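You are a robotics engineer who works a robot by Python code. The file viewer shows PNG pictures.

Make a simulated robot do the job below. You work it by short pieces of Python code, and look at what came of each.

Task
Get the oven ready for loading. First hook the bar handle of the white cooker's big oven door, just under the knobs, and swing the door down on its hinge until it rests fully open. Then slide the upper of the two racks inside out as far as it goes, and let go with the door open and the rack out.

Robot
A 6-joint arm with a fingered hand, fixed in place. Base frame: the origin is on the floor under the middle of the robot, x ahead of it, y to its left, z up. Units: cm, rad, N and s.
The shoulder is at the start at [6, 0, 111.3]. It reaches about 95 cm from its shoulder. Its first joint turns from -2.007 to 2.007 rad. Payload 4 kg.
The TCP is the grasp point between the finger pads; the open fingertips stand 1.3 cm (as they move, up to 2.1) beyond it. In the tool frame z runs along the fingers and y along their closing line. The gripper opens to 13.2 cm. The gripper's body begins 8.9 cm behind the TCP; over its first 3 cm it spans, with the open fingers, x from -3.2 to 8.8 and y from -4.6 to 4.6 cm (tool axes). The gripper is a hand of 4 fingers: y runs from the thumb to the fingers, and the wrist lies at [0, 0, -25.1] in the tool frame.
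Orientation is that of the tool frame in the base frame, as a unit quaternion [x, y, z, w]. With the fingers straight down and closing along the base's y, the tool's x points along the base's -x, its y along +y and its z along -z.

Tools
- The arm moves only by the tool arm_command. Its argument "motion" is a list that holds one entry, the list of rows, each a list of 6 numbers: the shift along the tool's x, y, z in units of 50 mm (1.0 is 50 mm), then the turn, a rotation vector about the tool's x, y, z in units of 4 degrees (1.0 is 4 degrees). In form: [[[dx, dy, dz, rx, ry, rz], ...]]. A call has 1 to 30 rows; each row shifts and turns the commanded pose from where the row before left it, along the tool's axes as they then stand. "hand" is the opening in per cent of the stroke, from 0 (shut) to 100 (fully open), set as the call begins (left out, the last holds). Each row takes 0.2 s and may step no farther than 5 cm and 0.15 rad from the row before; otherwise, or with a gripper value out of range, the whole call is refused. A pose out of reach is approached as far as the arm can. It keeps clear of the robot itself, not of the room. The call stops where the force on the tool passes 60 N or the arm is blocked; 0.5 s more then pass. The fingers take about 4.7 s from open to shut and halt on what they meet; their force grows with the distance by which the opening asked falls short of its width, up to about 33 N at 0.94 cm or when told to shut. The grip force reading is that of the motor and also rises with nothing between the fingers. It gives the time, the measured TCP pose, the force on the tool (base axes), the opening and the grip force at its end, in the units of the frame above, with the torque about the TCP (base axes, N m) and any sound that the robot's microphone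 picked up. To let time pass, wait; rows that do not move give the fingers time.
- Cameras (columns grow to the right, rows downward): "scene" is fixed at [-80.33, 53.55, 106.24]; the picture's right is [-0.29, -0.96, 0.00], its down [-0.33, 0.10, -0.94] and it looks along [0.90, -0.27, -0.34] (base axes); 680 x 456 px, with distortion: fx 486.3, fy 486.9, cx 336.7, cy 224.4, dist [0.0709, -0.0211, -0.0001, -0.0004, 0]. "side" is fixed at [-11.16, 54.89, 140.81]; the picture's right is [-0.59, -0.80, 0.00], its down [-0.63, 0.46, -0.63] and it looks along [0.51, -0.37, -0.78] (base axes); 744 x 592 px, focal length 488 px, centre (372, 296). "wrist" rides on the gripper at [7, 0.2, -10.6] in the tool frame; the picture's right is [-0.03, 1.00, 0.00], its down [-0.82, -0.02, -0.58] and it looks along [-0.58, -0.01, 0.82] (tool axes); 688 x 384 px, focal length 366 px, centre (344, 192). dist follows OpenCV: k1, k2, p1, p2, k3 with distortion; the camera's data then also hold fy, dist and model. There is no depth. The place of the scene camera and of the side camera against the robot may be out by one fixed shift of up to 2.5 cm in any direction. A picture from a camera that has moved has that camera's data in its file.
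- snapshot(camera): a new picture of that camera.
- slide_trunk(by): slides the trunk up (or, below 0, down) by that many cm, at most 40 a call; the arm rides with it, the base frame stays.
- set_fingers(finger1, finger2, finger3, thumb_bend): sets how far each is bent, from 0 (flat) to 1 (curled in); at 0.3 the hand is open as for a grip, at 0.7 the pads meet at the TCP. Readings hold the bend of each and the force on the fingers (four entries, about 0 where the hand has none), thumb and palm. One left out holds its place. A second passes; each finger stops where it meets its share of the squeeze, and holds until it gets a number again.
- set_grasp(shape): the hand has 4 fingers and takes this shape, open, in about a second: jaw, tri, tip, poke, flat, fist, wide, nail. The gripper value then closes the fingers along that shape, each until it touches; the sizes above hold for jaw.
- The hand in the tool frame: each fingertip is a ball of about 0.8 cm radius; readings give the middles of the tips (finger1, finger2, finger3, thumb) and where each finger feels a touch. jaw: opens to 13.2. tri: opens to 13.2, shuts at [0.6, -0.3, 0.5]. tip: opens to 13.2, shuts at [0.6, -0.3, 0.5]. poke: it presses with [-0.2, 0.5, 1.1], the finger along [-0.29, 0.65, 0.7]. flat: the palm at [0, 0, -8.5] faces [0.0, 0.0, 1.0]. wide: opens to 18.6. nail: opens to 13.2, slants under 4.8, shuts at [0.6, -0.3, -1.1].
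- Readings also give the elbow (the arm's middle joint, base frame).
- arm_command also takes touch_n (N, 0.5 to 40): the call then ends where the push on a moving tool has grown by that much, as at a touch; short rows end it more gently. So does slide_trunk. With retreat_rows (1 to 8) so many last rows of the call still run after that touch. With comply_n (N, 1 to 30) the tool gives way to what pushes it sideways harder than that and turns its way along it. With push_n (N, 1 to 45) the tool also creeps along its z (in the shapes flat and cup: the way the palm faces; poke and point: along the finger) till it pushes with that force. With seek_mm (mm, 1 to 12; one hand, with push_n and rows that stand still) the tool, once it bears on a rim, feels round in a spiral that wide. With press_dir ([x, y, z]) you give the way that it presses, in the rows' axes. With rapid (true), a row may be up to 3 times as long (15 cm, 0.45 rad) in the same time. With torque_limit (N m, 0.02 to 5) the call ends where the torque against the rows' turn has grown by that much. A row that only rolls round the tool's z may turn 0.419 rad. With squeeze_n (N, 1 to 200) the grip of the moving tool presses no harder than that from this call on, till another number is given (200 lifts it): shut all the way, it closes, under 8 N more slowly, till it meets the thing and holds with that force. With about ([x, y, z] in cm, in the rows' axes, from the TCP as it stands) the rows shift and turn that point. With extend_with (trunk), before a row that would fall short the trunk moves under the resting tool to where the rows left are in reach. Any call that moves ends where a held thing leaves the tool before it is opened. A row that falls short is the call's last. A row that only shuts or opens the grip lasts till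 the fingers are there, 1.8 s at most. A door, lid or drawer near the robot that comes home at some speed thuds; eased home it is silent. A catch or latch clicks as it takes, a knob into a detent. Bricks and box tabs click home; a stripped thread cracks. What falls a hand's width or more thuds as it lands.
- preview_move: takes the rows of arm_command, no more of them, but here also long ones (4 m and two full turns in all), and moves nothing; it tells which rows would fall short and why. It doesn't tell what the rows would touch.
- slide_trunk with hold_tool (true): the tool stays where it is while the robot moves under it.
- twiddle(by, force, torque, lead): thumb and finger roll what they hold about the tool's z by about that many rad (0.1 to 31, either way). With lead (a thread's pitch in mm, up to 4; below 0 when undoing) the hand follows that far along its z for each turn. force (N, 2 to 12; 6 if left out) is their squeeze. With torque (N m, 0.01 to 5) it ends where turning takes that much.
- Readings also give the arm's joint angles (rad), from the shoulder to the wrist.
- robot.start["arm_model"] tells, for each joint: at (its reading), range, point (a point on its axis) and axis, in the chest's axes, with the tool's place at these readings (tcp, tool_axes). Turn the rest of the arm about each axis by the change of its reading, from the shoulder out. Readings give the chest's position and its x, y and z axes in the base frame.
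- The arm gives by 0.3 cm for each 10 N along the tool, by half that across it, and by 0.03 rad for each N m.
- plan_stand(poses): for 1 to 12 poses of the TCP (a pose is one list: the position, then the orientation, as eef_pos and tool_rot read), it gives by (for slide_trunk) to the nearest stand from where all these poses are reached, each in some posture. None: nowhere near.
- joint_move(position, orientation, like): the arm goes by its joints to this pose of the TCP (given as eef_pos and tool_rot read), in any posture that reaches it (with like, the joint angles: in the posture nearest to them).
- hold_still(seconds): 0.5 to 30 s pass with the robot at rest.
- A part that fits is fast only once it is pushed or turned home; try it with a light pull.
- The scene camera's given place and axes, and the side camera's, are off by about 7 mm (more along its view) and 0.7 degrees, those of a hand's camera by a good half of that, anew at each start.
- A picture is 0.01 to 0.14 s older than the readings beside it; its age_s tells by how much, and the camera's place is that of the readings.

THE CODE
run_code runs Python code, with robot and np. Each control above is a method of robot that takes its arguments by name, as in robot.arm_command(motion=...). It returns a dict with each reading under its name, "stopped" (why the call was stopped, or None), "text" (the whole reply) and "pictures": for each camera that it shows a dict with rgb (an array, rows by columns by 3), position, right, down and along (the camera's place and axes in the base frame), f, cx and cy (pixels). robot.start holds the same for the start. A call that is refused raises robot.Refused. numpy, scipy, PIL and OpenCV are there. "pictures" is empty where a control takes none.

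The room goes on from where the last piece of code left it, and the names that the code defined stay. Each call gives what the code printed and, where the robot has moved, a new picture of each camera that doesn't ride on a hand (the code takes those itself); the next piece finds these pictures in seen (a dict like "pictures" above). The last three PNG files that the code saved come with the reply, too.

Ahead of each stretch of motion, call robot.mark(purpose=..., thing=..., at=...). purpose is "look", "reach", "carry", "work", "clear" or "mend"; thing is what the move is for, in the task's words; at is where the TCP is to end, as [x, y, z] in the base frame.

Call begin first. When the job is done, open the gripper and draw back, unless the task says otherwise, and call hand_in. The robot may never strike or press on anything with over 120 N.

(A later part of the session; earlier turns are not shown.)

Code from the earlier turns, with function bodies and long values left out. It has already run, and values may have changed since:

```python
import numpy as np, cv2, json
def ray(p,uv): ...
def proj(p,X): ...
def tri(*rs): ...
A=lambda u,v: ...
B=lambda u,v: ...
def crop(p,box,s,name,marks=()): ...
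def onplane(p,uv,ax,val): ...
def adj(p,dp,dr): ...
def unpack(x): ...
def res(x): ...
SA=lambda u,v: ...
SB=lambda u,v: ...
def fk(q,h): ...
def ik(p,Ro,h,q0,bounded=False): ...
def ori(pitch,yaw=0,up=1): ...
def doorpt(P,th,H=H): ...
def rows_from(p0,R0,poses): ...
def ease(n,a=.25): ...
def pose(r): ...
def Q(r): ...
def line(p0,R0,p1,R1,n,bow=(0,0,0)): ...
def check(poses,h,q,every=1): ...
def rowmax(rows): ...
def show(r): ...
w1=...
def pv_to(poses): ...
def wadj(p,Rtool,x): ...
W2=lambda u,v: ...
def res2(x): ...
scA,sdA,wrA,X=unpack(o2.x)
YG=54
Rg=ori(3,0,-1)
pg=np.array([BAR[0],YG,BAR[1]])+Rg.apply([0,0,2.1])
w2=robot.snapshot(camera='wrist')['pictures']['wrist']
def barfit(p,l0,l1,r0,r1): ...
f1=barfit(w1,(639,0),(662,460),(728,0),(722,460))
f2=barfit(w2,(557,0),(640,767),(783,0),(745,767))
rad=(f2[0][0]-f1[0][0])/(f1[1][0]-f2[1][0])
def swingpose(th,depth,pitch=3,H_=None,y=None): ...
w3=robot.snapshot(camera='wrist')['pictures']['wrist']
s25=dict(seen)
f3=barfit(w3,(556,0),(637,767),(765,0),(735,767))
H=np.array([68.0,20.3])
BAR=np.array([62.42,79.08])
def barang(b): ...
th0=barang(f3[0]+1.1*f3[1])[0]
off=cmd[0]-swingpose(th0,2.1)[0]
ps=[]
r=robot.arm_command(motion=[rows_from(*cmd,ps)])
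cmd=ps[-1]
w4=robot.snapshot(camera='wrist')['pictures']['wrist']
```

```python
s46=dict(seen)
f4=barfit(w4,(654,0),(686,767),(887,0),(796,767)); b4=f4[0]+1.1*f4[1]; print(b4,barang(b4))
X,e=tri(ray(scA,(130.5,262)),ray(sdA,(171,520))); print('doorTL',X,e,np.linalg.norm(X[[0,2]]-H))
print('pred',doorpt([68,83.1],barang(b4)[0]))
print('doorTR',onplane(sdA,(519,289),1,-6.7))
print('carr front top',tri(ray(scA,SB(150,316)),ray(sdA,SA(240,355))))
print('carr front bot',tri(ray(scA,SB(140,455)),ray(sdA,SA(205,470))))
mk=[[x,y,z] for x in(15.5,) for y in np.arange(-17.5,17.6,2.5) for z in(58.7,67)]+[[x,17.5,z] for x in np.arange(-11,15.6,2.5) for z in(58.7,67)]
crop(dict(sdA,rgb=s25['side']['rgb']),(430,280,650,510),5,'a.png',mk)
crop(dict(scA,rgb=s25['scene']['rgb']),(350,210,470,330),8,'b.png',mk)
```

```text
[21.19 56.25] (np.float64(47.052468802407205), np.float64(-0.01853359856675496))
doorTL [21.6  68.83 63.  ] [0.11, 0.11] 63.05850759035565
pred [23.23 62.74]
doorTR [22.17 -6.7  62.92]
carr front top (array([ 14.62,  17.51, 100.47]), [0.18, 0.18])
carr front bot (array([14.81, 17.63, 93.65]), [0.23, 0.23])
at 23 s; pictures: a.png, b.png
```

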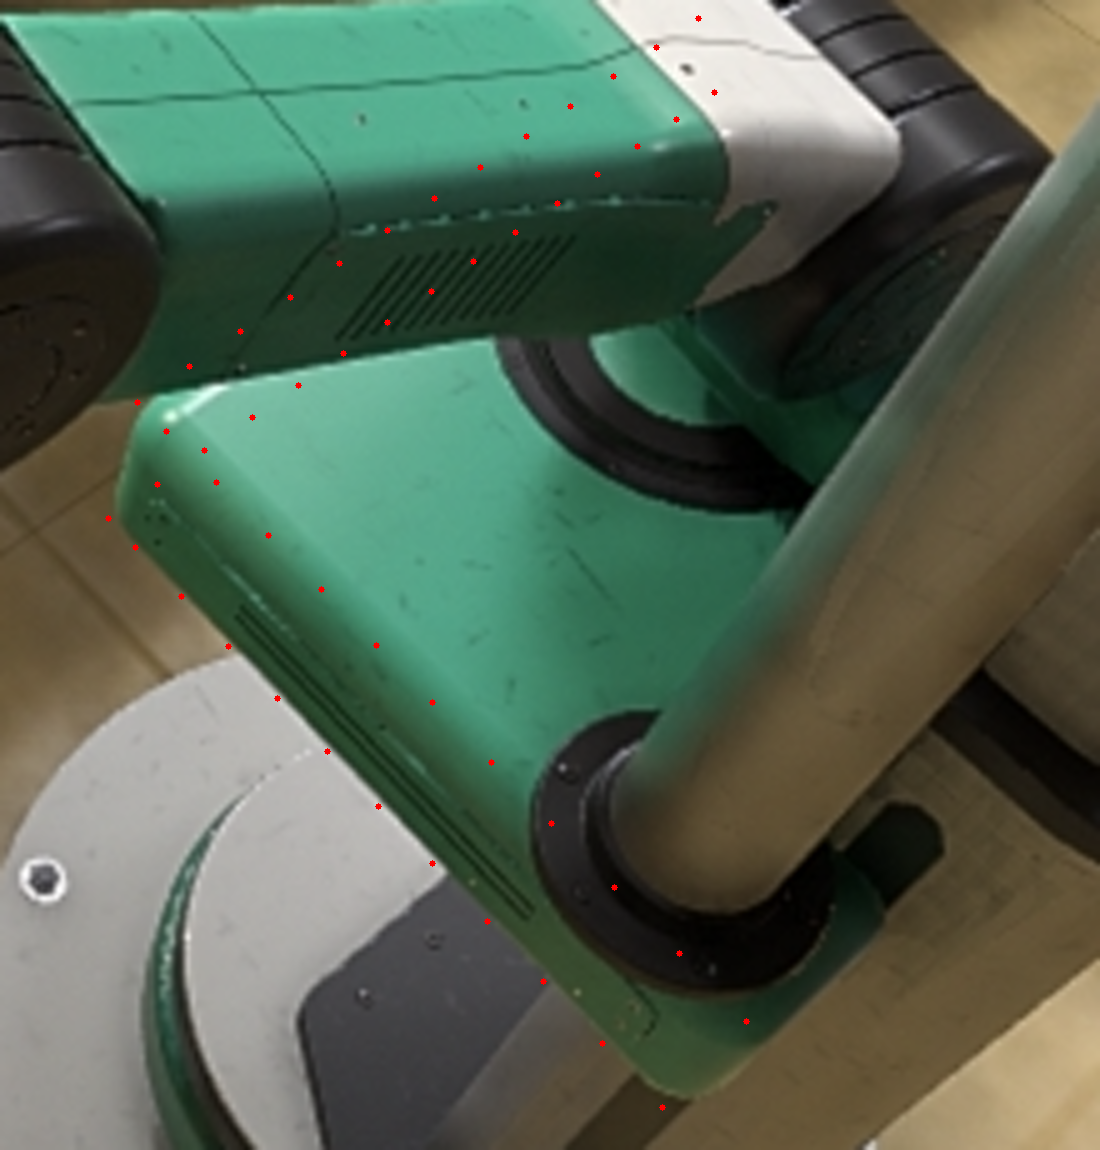

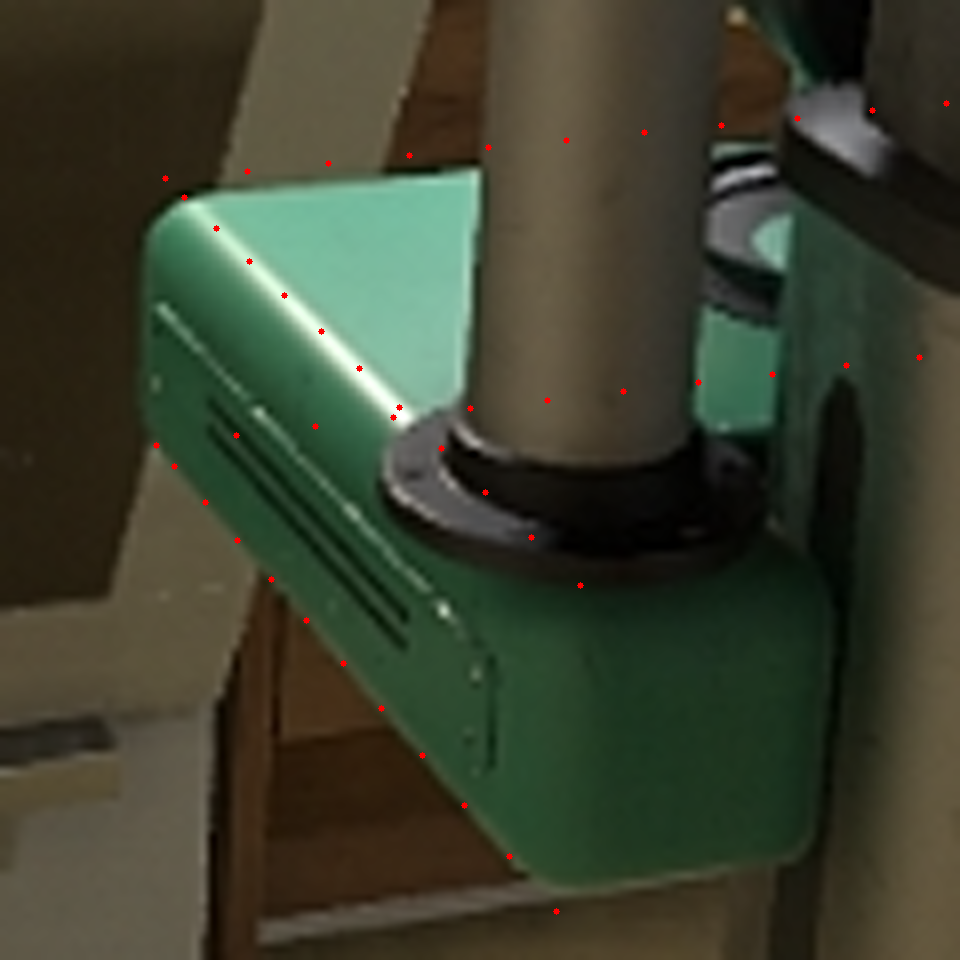

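```python
th0=barang(b4)[0]; o0=cmd[0]-np.array([b4[0],YG,b4[1]]); o1=np.array([2.1,0,0.6]); print(o0)
ps=[]
for s in ease(15,.3):
    b=doorpt(BAR,th0+(67.5-th0)*s,H); ps.append((np.array([b[0],YG,b[1]])+o0*(1-s)+o1*s,ori(3-2*s,0,-1)))
q=check(ps,77.2,Q(r),4)
rows=rows_from(*cmd,ps); t=robot.preview_move(motion=[rows])['text']; print(t)
if t.startswith('every'):
    robot.mark(purpose='work',thing='oven door',at=ps[-1][0].tolist())
    r=robot.arm_command(motion=[rows]); cmd=ps[-1]; print(cmd[0]); print(r['text'])
    w5=robot.snapshot(camera='wrist')['pictures']['wrist']; crop(w5,(0,0,688,384),2,'w.png')
```

```text
[2.75 0.   0.76]
0 [23.72 54.   56.77] [-1.71  1.31  1.41 -1.43  1.58 -0.43] err 0.0 marg 0.25 elb [ 1. 38. 84.] wr [-1. 54. 58.]
4 [20.3  54.   51.99] [-1.77  1.44  1.27 -1.37  1.61 -0.42] err 0.0 marg 0.19 elb [-2. 38. 79.] wr [-5. 54. 53.]
8 [16.7  54.   45.62] [-1.83  1.63  1.03 -1.32  1.66 -0.47] err 0.0 marg 0.12 elb [-4. 37. 71.] wr [-8. 54. 46.]
12 [14.06 54.   39.4 ] [-1.88  1.87  0.65 -1.31  1.73 -0.6 ] err 0.0 marg 0.08 elb [-5. 34. 62.] wr [-11.  54.  40.]
14 [13.66 54.   38.24] [-1.88  1.94  0.53 -1.31  1.75 -0.65] err 0.0 marg 0.07 elb [-5. 33. 60.] wr [-11.  54.  39.]
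would fall short: row 13, 14 (row 13: the arm would meet the robot's body; short by 0.9 cm and 0.0 rad; the last pose is in reach with the trunk moved by -10.0 cm; with extend_with the robot looks for a place from which the rows are in reach)
fingertips at the last pose, as now bent (base frame): [[13.9, 52.3, 37.5], [14.0, 55.9, 37.5], [14.0, 55.9, 38.9], [14.1, 52.3, 38.8]]
at 23 s; pictures: scene, side
```

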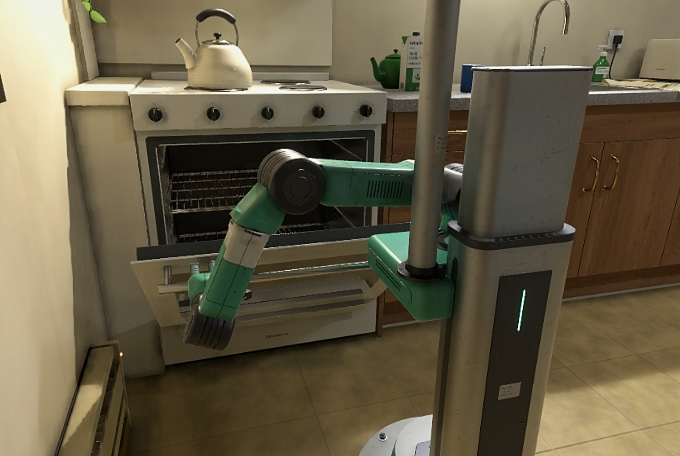

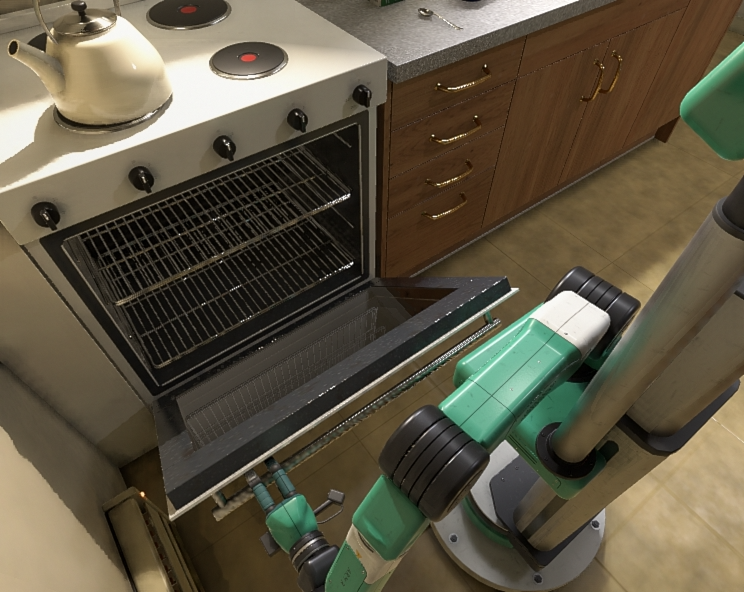

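```python
import re
def firstbad(poses):
    t=robot.preview_move(motion=[rows_from(*cmd,poses)])['text']
    if t.startswith('every'): return None,''
    return int(re.search(r'row (\d+)',t).group(1))-1,t.split('\n')[0]
q0=Q(r)
for j2 in(1.2,1.4,1.6,1.7,1.8,1.85,1.89,1.93):
    j1s=np.r_[-1.7,-1.8,np.arange(-1.85,-1.96,-.01)]
    poses=[fk(np.array([j1,j2,1.0,-1.3,1.7,-.5]),77.2)[:2] for j1 in j1s]
    i,t=firstbad(poses); print(j2,None if i is None else round(j1s[i],2),t[t.find('('):][:90])
print(robot.snapshot(camera='wrist').get('t'))
```

```text
1.2 -1.91 (row 9: the arm would meet the robot's body; short by 0.6 cm and 0.017 rad; no clear postu
1.4 -1.91 (row 9: the arm would meet the robot's body; short by 0.7 cm and 0.017 rad; no clear postu
1.6 -1.91 (row 9: the arm would meet the robot's body; short by 0.6 cm and 0.017 rad; no clear postu
1.7 -1.91 (row 9: the arm would meet the robot's body; short by 0.6 cm and 0.017 rad; no clear postu
1.8 -1.91 (row 9: the arm would meet the robot's body; short by 0.6 cm and 0.017 rad; no clear postu
1.85 -1.8 (row 2: the arm would meet the robot's body; short by 3.6 cm and 0.07 rad; no clear postur
1.89 -1.7 (row 1: the arm would meet the robot's body; short by 1.6 cm and 0.017 rad; no clear postu
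1.93 -1.7 (row 1: the arm would meet the robot's body; short by 3.0 cm and 0.035 rad; no clear postu
None
at 23 s; pictures: scene, side
```

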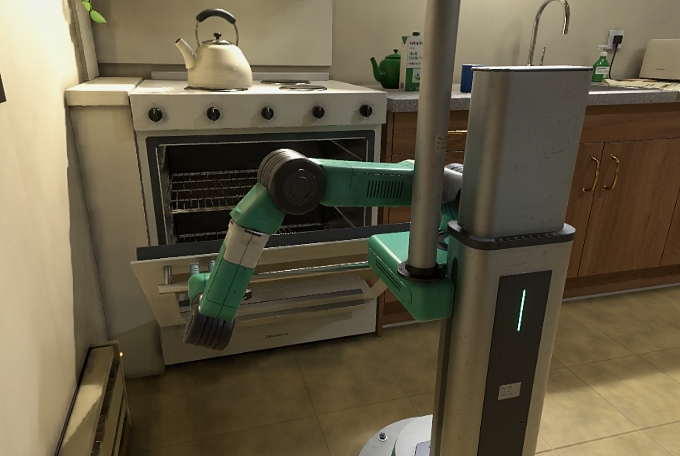

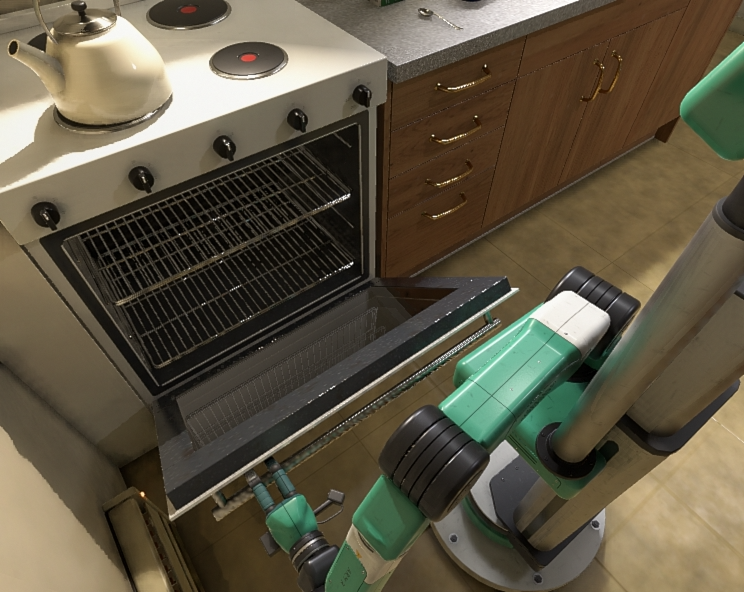

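```python
ps=[]
for s in ease(12,.3):
    b=doorpt(BAR,th0+(62-th0)*s,H); ps.append((np.array([b[0],YG,b[1]])+o0*(1-s)+o1*s,ori(3-2*s,0,-1)))
robot.mark(purpose='work',thing='oven door',at=[13.1,YG,35.2])
r=robot.arm_command(motion=[rows_from(*cmd,ps)]); cmd=ps[-1]; print(cmd[0]); show(r)
if r['stopped'] is None and np.linalg.norm(r['ft_force'])<15:
    r=robot.slide_trunk(by=-6); print(r['text']); cmd=(cmd[0]-[0,0,6],cmd[1])
    ps=line(*cmd,[13.1,YG,35.0],ori(0,0,-1),5); check(ps,r['chest position'][2],Q(r))
    print(firstbad(ps))
w5=robot.snapshot(camera='wrist')['pictures']['wrist']; crop(w5,(0,0,688,384),2,'w.png')
```

```text
[15.58 54.   43.57]
stopped None
  t 26.2
  eef_pos [15.95, 54.08, 43.43]
  tool_rot [-0.503, 0.504, -0.496, 0.497]
  ft_force [6.5, 0.8, -8.4]
  wrist_torque [-0.06, -0.35, -0.05]
  gripper_width 0.39
  grasp_force 33.0
  bend [0.7, 0.7, 0.75, 0.76]
  finger forces [2.8, 7.6, 0.0, 0.1, 0.1, 0.0]
  fingertips [[1.76, 1.01, 0.32], [-1.8, 0.93, 0.24], [-1.79, 0.08, -0.08], [1.79, 0.23, 0.04]]
  joint angles [-1.845, 1.716, 0.0, 0.911, -1.325, 1.693, -0.497]
  chest position [0.06, -0.03, 77.21]
t: 27.6
eef_pos: [15.55, 53.99, 37.46]
tool_rot: [-0.502, 0.503, -0.495, 0.499]
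ft_force: [-2.8, 0.0, -2.5]
wrist_torque: [0.1, -0.4, -0.06]
gripper_width: 0.34
grasp_force: 34.0
shape: jaw
bend: [0.7, 0.71, 0.74, 0.75]
finger forces: [0.1, 0.1, 2.0, 0.1, 6.5, 0.0]
fingertips: [[1.81, 0.94, 0.44], [-1.79, 0.67, 0.34], [-1.8, -0.08, 0.01], [1.83, 0.06, -0.04]]
touch: [-, -, [-1.83, -4.69, -3.72], [1.79, -4.65, -3.69]]
joint angles: [-1.854, 1.71, 0.0, 0.913, -1.319, 1.696, -0.496]
elbow: [-4.58, 36.38, 62.21]
trunk travel left (down, up): [-42.0, 57.0]
chest position: [-0.01, -0.05, 71.27]
chest axes: [[1.0, 0.0, 0.0], [0.0, 1.0, -0.0005], [0.0, 0.0005, 1.0]]
0 [15.23 54.   37.21] [-1.86  1.72  0.89 -1.31  1.7  -0.51] err 0.0 marg 0.1 elb [-5. 36. 62.] wr [-10.  54.  38.]
1 [14.64 54.   36.59] [-1.87  1.75  0.84 -1.31  1.71 -0.53] err 0.0 marg 0.09 elb [-5. 36. 61.] wr [-10.  54.  37.]
2 [14.04 54.   35.98] [-1.88  1.78  0.79 -1.31  1.73 -0.55] err 0.0 marg 0.08 elb [-5. 36. 59.] wr [-11.  54.  36.]
3 [13.45 54.   35.36] [-1.89  1.82  0.73 -1.3   1.74 -0.57] err 0.0 marg 0.07 elb [-5. 35. 58.] wr [-12.  54.  35.]
4 [13.1 54.  35. ] [-1.89  1.84  0.69 -1.3   1.75 -0.59] err 0.0 marg 0.06 elb [-6. 35. 57.] wr [-12.  54.  35.]
(None, '')
at 28 s; pictures: scene, side, w.png
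```

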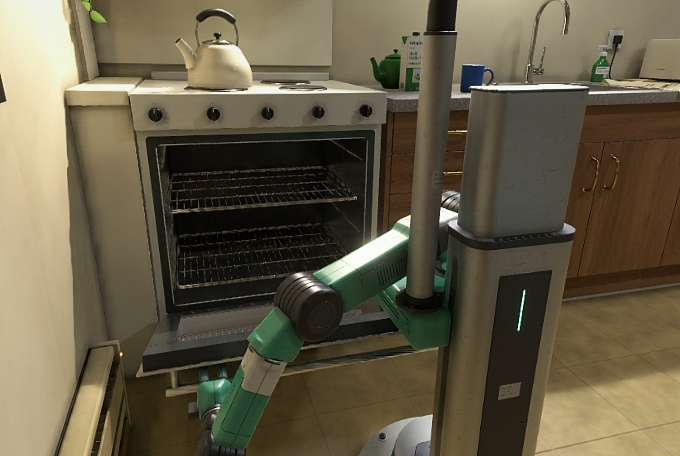

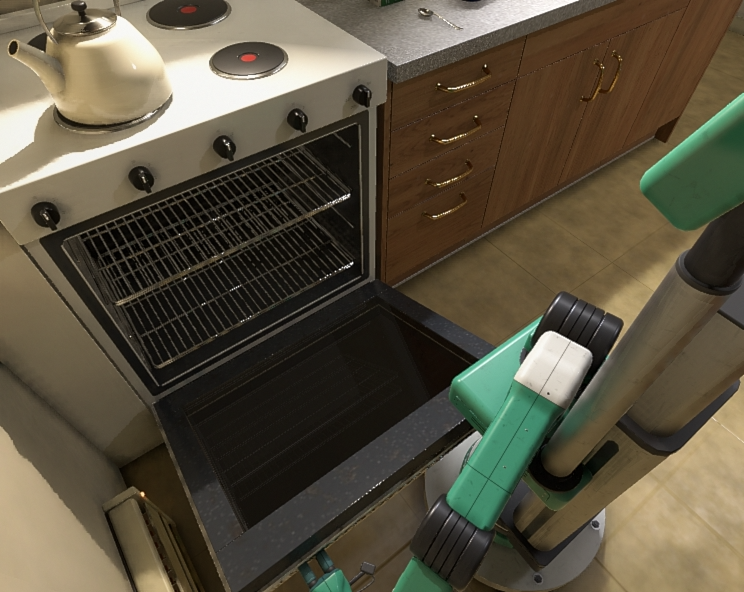

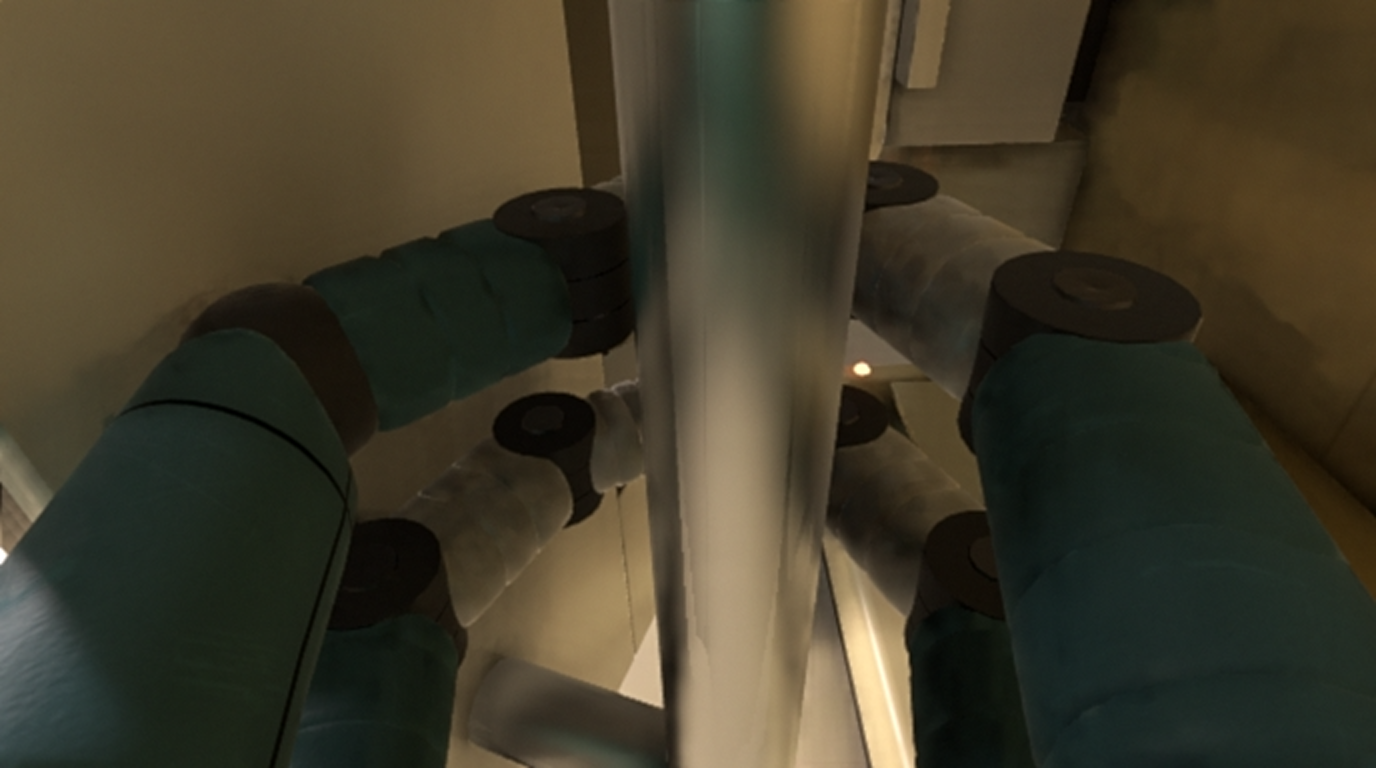

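```python
f5=barfit(w5,(608,0),(667,767),(889,0),(798,767)); b5=f5[0]+1.1*f5[1]; print(b5,barang(b5))
s68=dict(seen)
robot.mark(purpose='work',thing='oven door',at=[13.2,YG,14.3])
ps=line(*cmd,[13.2,YG,35.3],ori(0,0,-1),5)
r=robot.arm_command(motion=[rows_from(*cmd,ps)]); cmd=ps[-1]; show(r)
if r['stopped'] is None and np.linalg.norm(r['ft_force'])<15:
    r=robot.slide_trunk(by=-15); print(r['text']); cmd=(cmd[0]-[0,0,15],cmd[1])
    if r['stopped'] is None and np.linalg.norm(r['ft_force'])<15:
        r=robot.slide_trunk(by=-6,touch_n=16); print(r['text'])
w6=robot.snapshot(camera='wrist')['pictures']['wrist']; crop(w6,(0,0,688,384),2,'w.png')
```

```text
[11.41 36.94] (np.float64(68.19499188950054), np.float64(-0.060865352836501074))
stopped stopped in row 5: the held thing left the tool; the commanded pose is now the measured one
  t 29.7
  eef_pos [13.61, 53.92, 35.16]
  tool_rot [0.497, -0.499, 0.505, -0.499]
  ft_force [0.3, 2.1, -5.1]
  wrist_torque [-0.06, -0.18, -0.06]
  gripper_width 0.0
  grasp_force 32.6
  bend [0.69, 0.7, 0.74, 0.72]
  finger forces [0.6, 3.8, 1.4, 0.0, 0.0, 0.1]
  fingertips [[1.73, 0.98, 0.57], [-1.81, 0.74, 0.56], [-1.81, 0.0, 0.14], [1.83, 0.34, 0.14]]
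  joint angles [-1.883, 1.84, 0.0, 0.689, -1.311, 1.759, -0.593]
  chest position [-0.0, -0.06, 71.31]
at 30 s; pictures: scene, side, w.png
```

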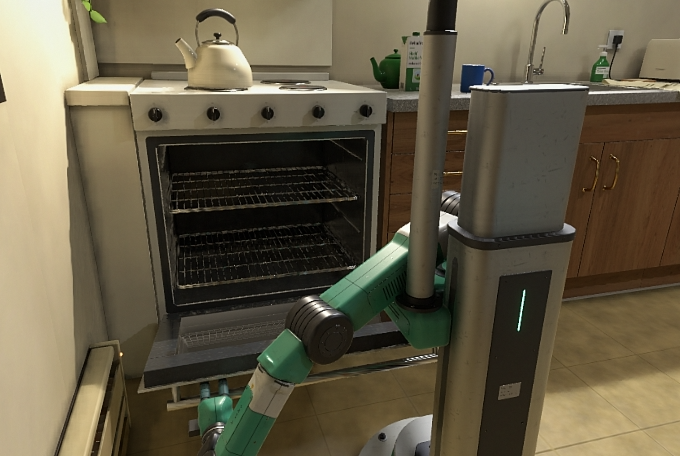

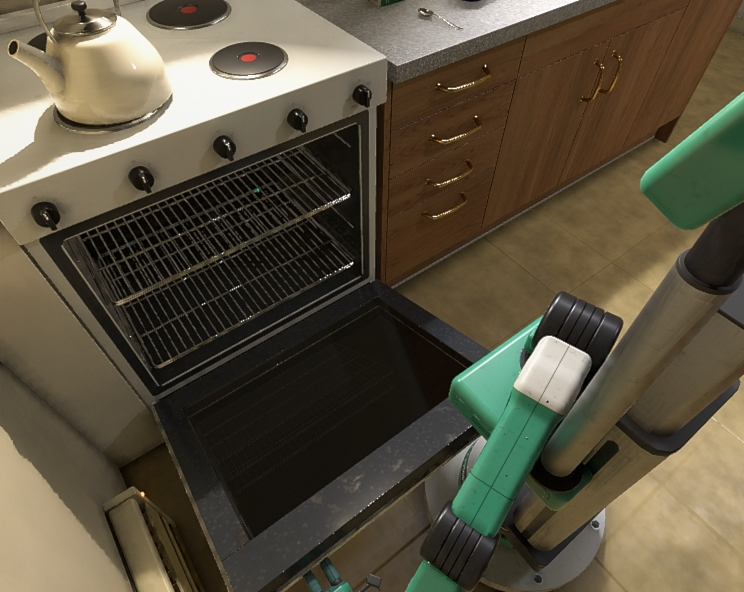

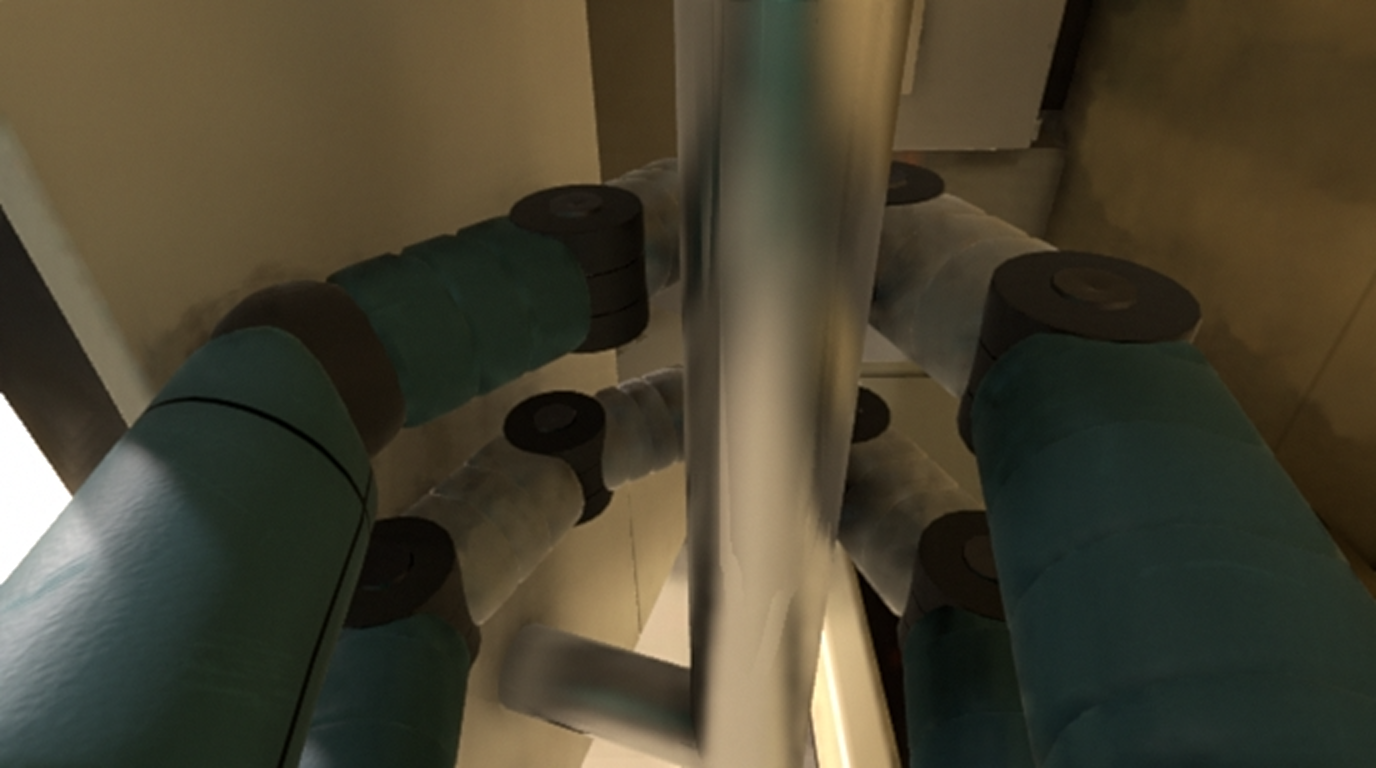

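```python
s70=dict(seen)
robot.mark(purpose='work',thing='oven door',at=[13.6,YG,14.3])
r=robot.slide_trunk(by=-15); print(r['text'])
if r['stopped'] is None and np.linalg.norm(r['ft_force'])<15:
    r=robot.slide_trunk(by=round(14.0-r['eef_pos'][2],1),touch_n=16); print(r['text'])
w6=robot.snapshot(camera='wrist')['pictures']['wrist']; crop(w6,(0,0,688,384),2,'w.png')
```

```text
t: 30.8
eef_pos: [13.36, 53.94, 33.42]
tool_rot: [0.494, -0.497, 0.507, -0.502]
ft_force: [-2.7, 1.0, 1.2]
wrist_torque: [-0.07, -0.29, 0.01]
gripper_width: 0.0
grasp_force: 32.9
shape: jaw
bend: [0.69, 0.7, 0.74, 0.74]
finger forces: [0.1, 0.5, 4.4, 0.1, 0.8, 0.1]
fingertips: [[1.73, 0.98, 0.57], [-1.81, 0.74, 0.56], [-1.81, 0.0, 0.14], [1.74, 0.25, 0.15]]
touch: [-, [-1.74, 2.07, -2.11], [-1.78, -4.53, -3.67], [1.85, -4.54, -3.72]]
joint angles: [-1.887, 1.848, 0.0, 0.675, -1.316, 1.77, -0.599]
elbow: [-5.19, 34.59, 55.06]
trunk travel left (down, up): [-40.3, 58.7]
chest position: [0.06, 0.07, 69.62]
chest axes: [[1.0, 0.0, 0.0], [0.0, 1.0, -0.0003], [0.0, 0.0003, 1.0]]
stops so far: 1
stopped: the arm was blocked (hand on something outside, left, 0.38 m up); the commanded pose is now the measured one
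at 31 s; pictures: scene, side, w.png
```

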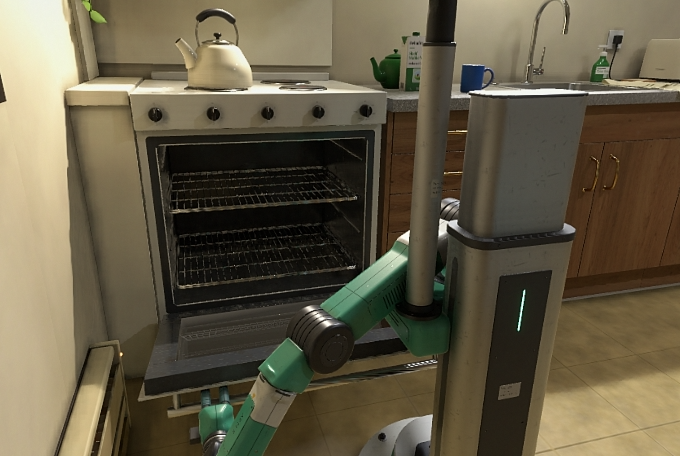

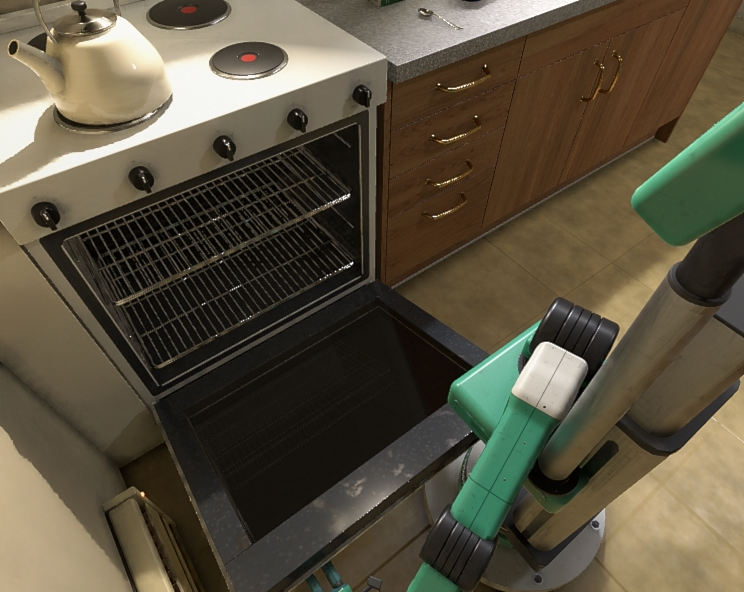

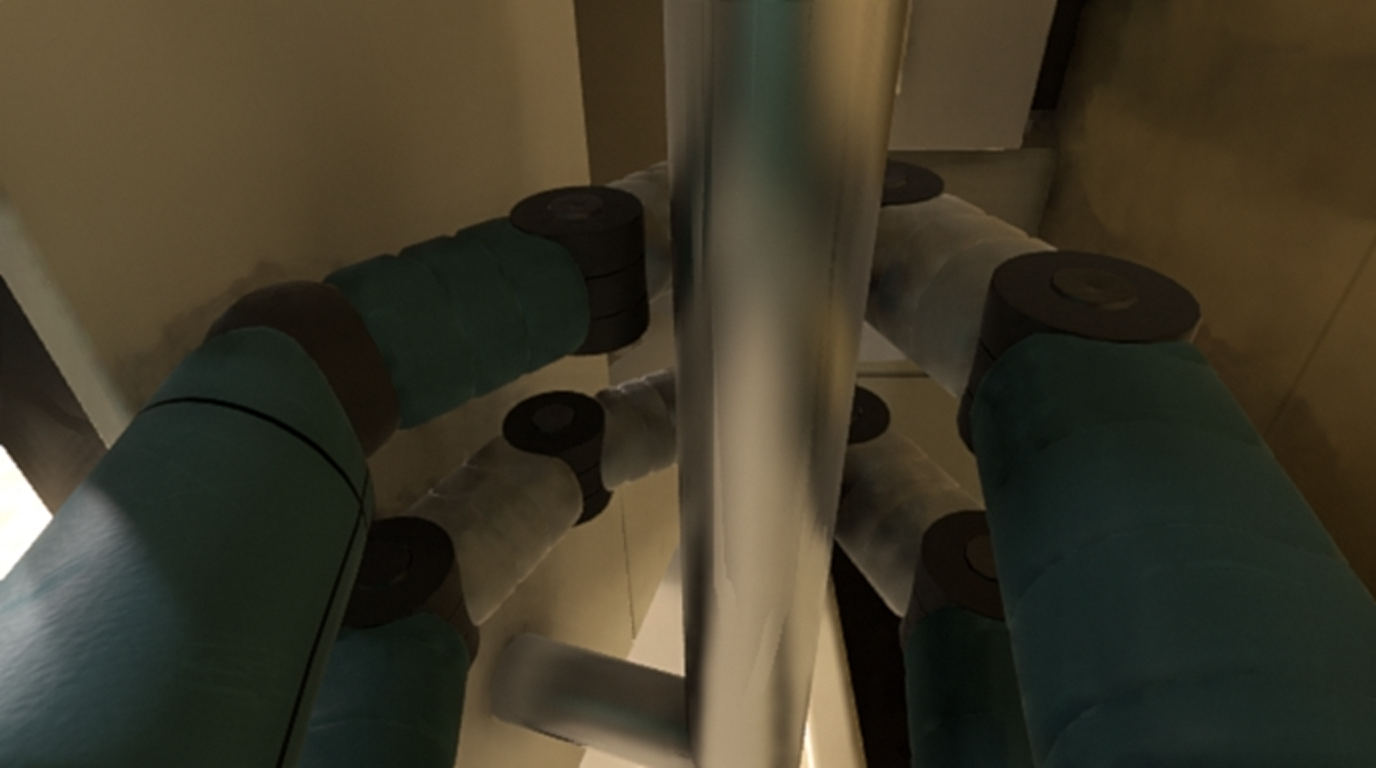

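```python
r=robot.slide_trunk(by=round(14.0-r['eef_pos'][2],1),touch_n=16); print(r['text'])
w6=robot.snapshot(camera='wrist')['pictures']['wrist']; crop(w6,(0,0,688,384),2,'w.png')
```

```text
t: 32.2
eef_pos: [13.39, 53.85, 33.17]
tool_rot: [0.497, -0.494, 0.508, -0.501]
ft_force: [-0.1, 0.2, -7.6]
wrist_torque: [-0.07, -0.31, -0.05]
gripper_width: 0.0
grasp_force: 3.4
shape: jaw
bend: [0.68, 0.7, 0.74, 0.71]
finger forces: [0.0, 0.1, 3.6, 0.1, 3.6, 0.0]
fingertips: [[1.73, 0.98, 0.57], [-1.8, 0.9, 0.49], [-1.82, -0.08, 0.15], [1.83, 0.11, 0.2]]
touch: [-, -, [-1.76, -4.49, -3.74], [1.82, -4.42, -3.71]]
joint angles: [-1.888, 1.855, 0.0, 0.665, -1.316, 1.77, -0.606]
elbow: [-5.66, 34.52, 54.85]
trunk travel left (down, up): [-40.3, 58.7]
chest position: [0.06, 0.08, 69.57]
chest axes: [[1.0, 0.0, -0.0001], [0.0, 1.0, -0.0005], [0.0001, 0.0005, 1.0]]
stops so far: 2
stopped: the arm was blocked (hand on something outside, left, 0.31 m up); the commanded pose is now the measured one
at 32 s; pictures: scene, side, w.png
```

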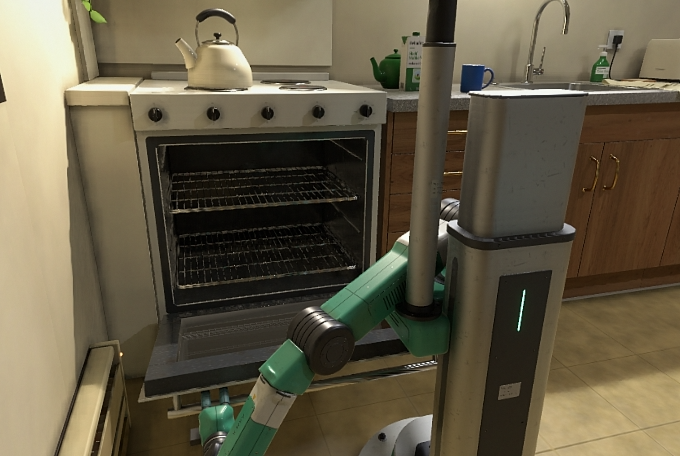

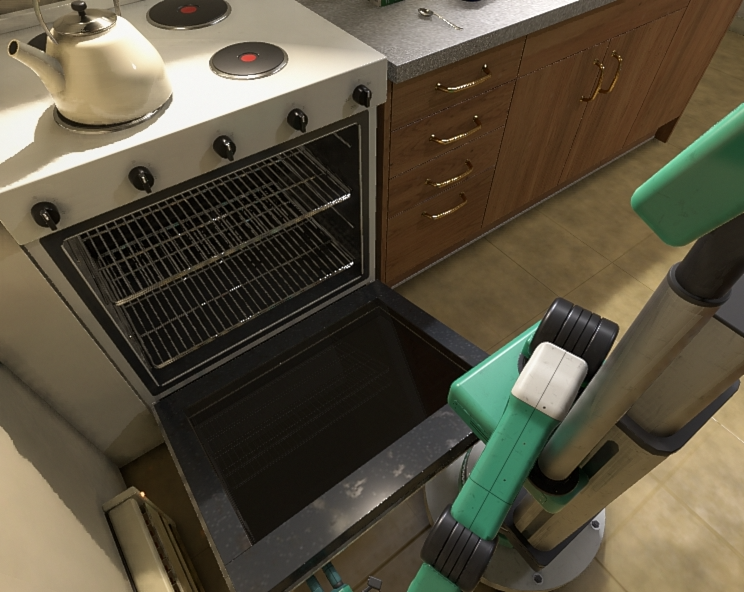

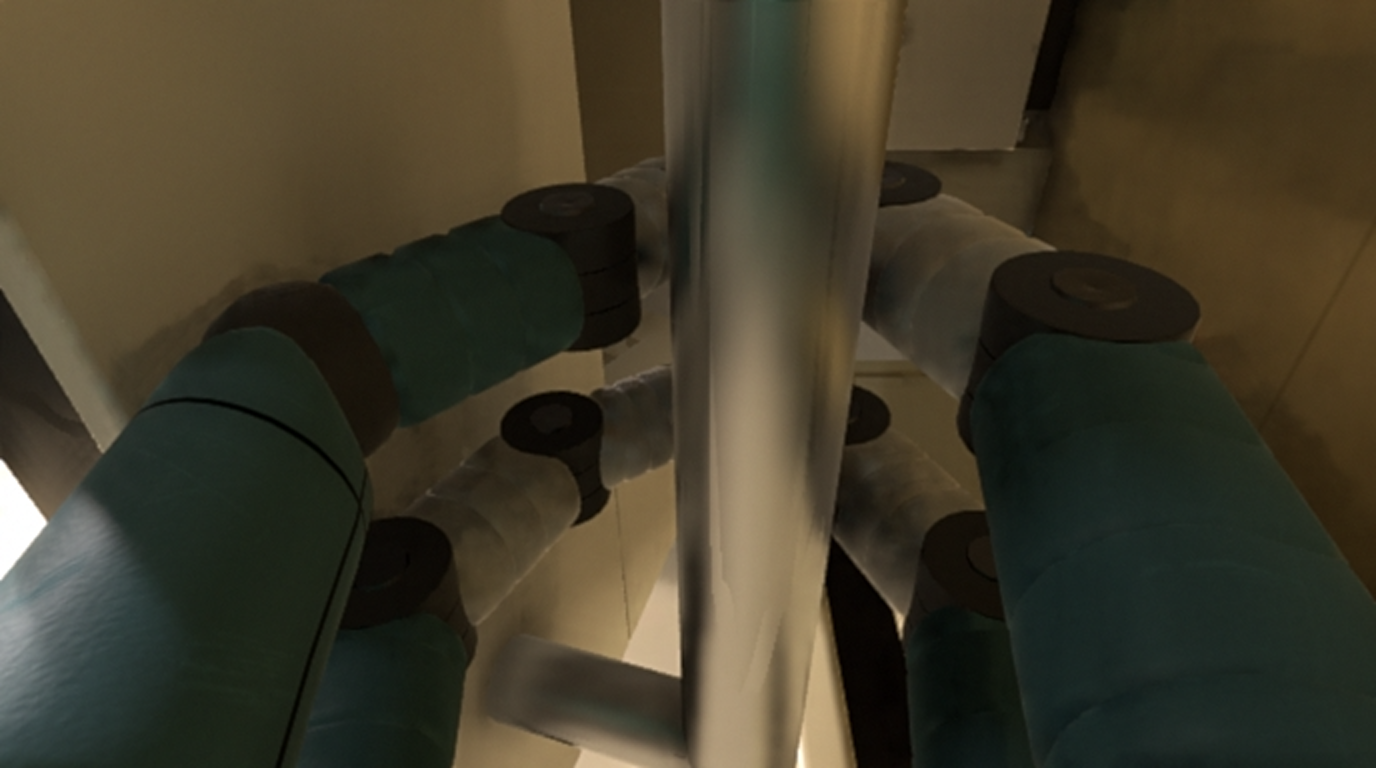

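```python
f6=barfit(w6,(662,0),(683,767),(907,0),(803,767)); b6=f6[0]+1.1*f6[1]; th6=barang(b6)[0]; print(b6,barang(b6))
print('inner corner L',tri(ray(scA,(144.5,380)),ray(sdA,(226,570))),'model',doorpt([72.5,82.4],th6,H),'carriage bottom',r['chest position'][2]-18.5)
r=robot.slide_trunk(by=-5,hold_tool=True); print(r['text'])
```

```text
[10.14 32.22] (np.float64(72.93798517344352), np.float64(0.026861927581030898))
inner corner L (array([18.92, 68.53, 35.37]), [0.44, 0.44]) model [ 9.95 42.82] carriage bottom 51.06999999999999
t: 33.7
eef_pos: [13.37, 53.87, 33.47]
tool_rot: [0.495, -0.494, 0.507, -0.504]
ft_force: [-1.5, -2.1, 0.4]
wrist_torque: [-0.07, -0.33, 0.1]
gripper_width: 0.0
grasp_force: 32.5
shape: jaw
bend: [0.68, 0.7, 0.74, 0.74]
finger forces: [0.0, 0.7, 5.7, 0.0, 0.1, 0.1]
fingertips: [[1.78, 1.13, 0.59], [-1.83, 0.74, 0.38], [-1.86, -0.07, 0.13], [1.84, 0.4, 0.09]]
touch: [-, [-1.76, 2.2, -1.98], [-1.83, -4.49, -3.7], -]
joint angles: [-1.888, 1.682, 0.0, 0.925, -1.304, 1.752, -0.517]
elbow: [-5.99, 36.65, 56.81]
trunk travel left (down, up): [-35.3, 63.7]
chest position: [0.03, 0.08, 64.82]
chest axes: [[1.0, 0.0, 0.0], [0.0, 1.0, -0.0003], [0.0, 0.0003, 1.0]]
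stops so far: 2
at 34 s; pictures: scene, side
```

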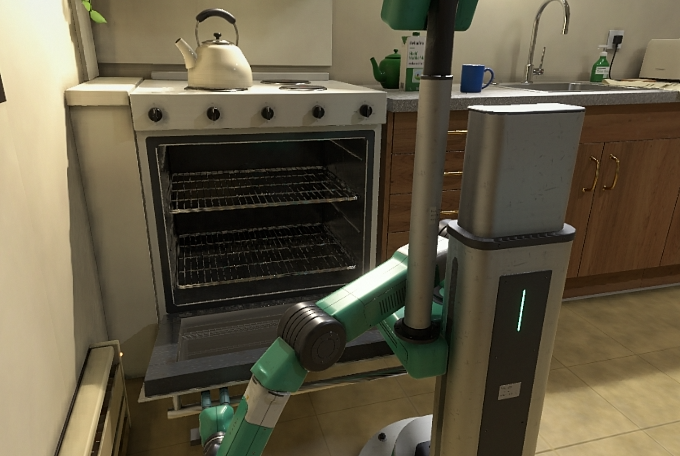

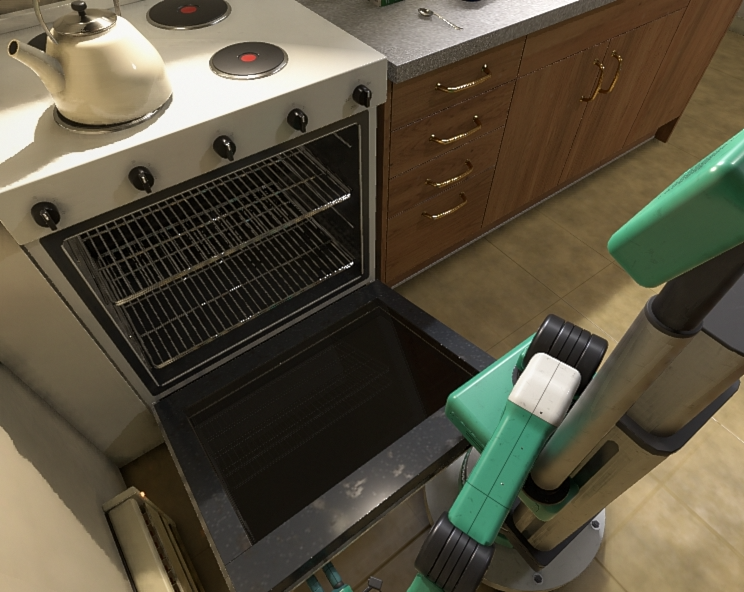

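```python
def wpose(w,Ro): return np.array(w,float)+Ro.apply([0,0,25.13]),Ro
cmd=pose(r); h=r['chest position'][2]
ps=line(*cmd,*wpose([-11.9,53.9,h-36.1],ori(8,0,-1)),8); check(ps,h,Q(r),4); fb=firstbad(ps); print(fb)
if fb[0] is None:
    r=robot.arm_command(motion=[rows_from(*cmd,ps)]); cmd=ps[-1]; print(r['text'])
w7=robot.snapshot(camera='wrist')['pictures']['wrist']; crop(w7,(0,0,688,384),2,'w.png')
```

```text
0 [13.35 53.87 32.99] [-1.89  1.69  0.92 -1.3   1.74 -0.52] err 0.0 marg 0.07 elb [-6. 36. 57.] wr [-12.  54.  33.]
4 [13.12 53.89 28.1 ] [-1.89  1.77  0.8  -1.25  1.67 -0.54] err 0.0 marg 0.06 elb [-6. 36. 53.] wr [-12.  54.  30.]
7 [12.99 53.9  25.22] [-1.89  1.82  0.72 -1.23  1.63 -0.57] err 0.0 marg 0.06 elb [-6. 35. 51.] wr [-12.  54.  29.]
(None, '')
t: 35.8
eef_pos: [12.93, 53.93, 25.02]
tool_rot: [-0.533, 0.536, -0.464, 0.462]
ft_force: [-2.0, -1.2, -1.2]
wrist_torque: [-0.04, -0.12, 0.03]
gripper_width: 0.0
grasp_force: 33.4
shape: jaw
bend: [0.69, 0.7, 0.74, 0.76]
finger forces: [0.0, 0.1, 2.3, 0.0, 0.0, 0.0]
fingertips: [[1.82, 1.02, 0.62], [-1.83, 0.74, 0.38], [-1.86, -0.07, 0.13], [1.86, 0.25, -0.03]]
touch: [-, -, [-1.76, -4.57, -4.02], -]
joint angles: [-1.89, 1.829, 0.0, 0.703, -1.222, 1.634, -0.574]
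elbow: [-5.61, 34.9, 51.23]
joints allow a turn about the tool's z of: [3.491, -2.443]
trunk travel left (down, up): [-35.3, 63.7]
chest position: [0.03, 0.07, 64.81]
chest axes: [[1.0, 0.0, 0.0], [0.0, 1.0, -0.0001], [0.0, 0.0001, 1.0]]
stops so far: 2
at 36 s; pictures: scene, side, w.png
```

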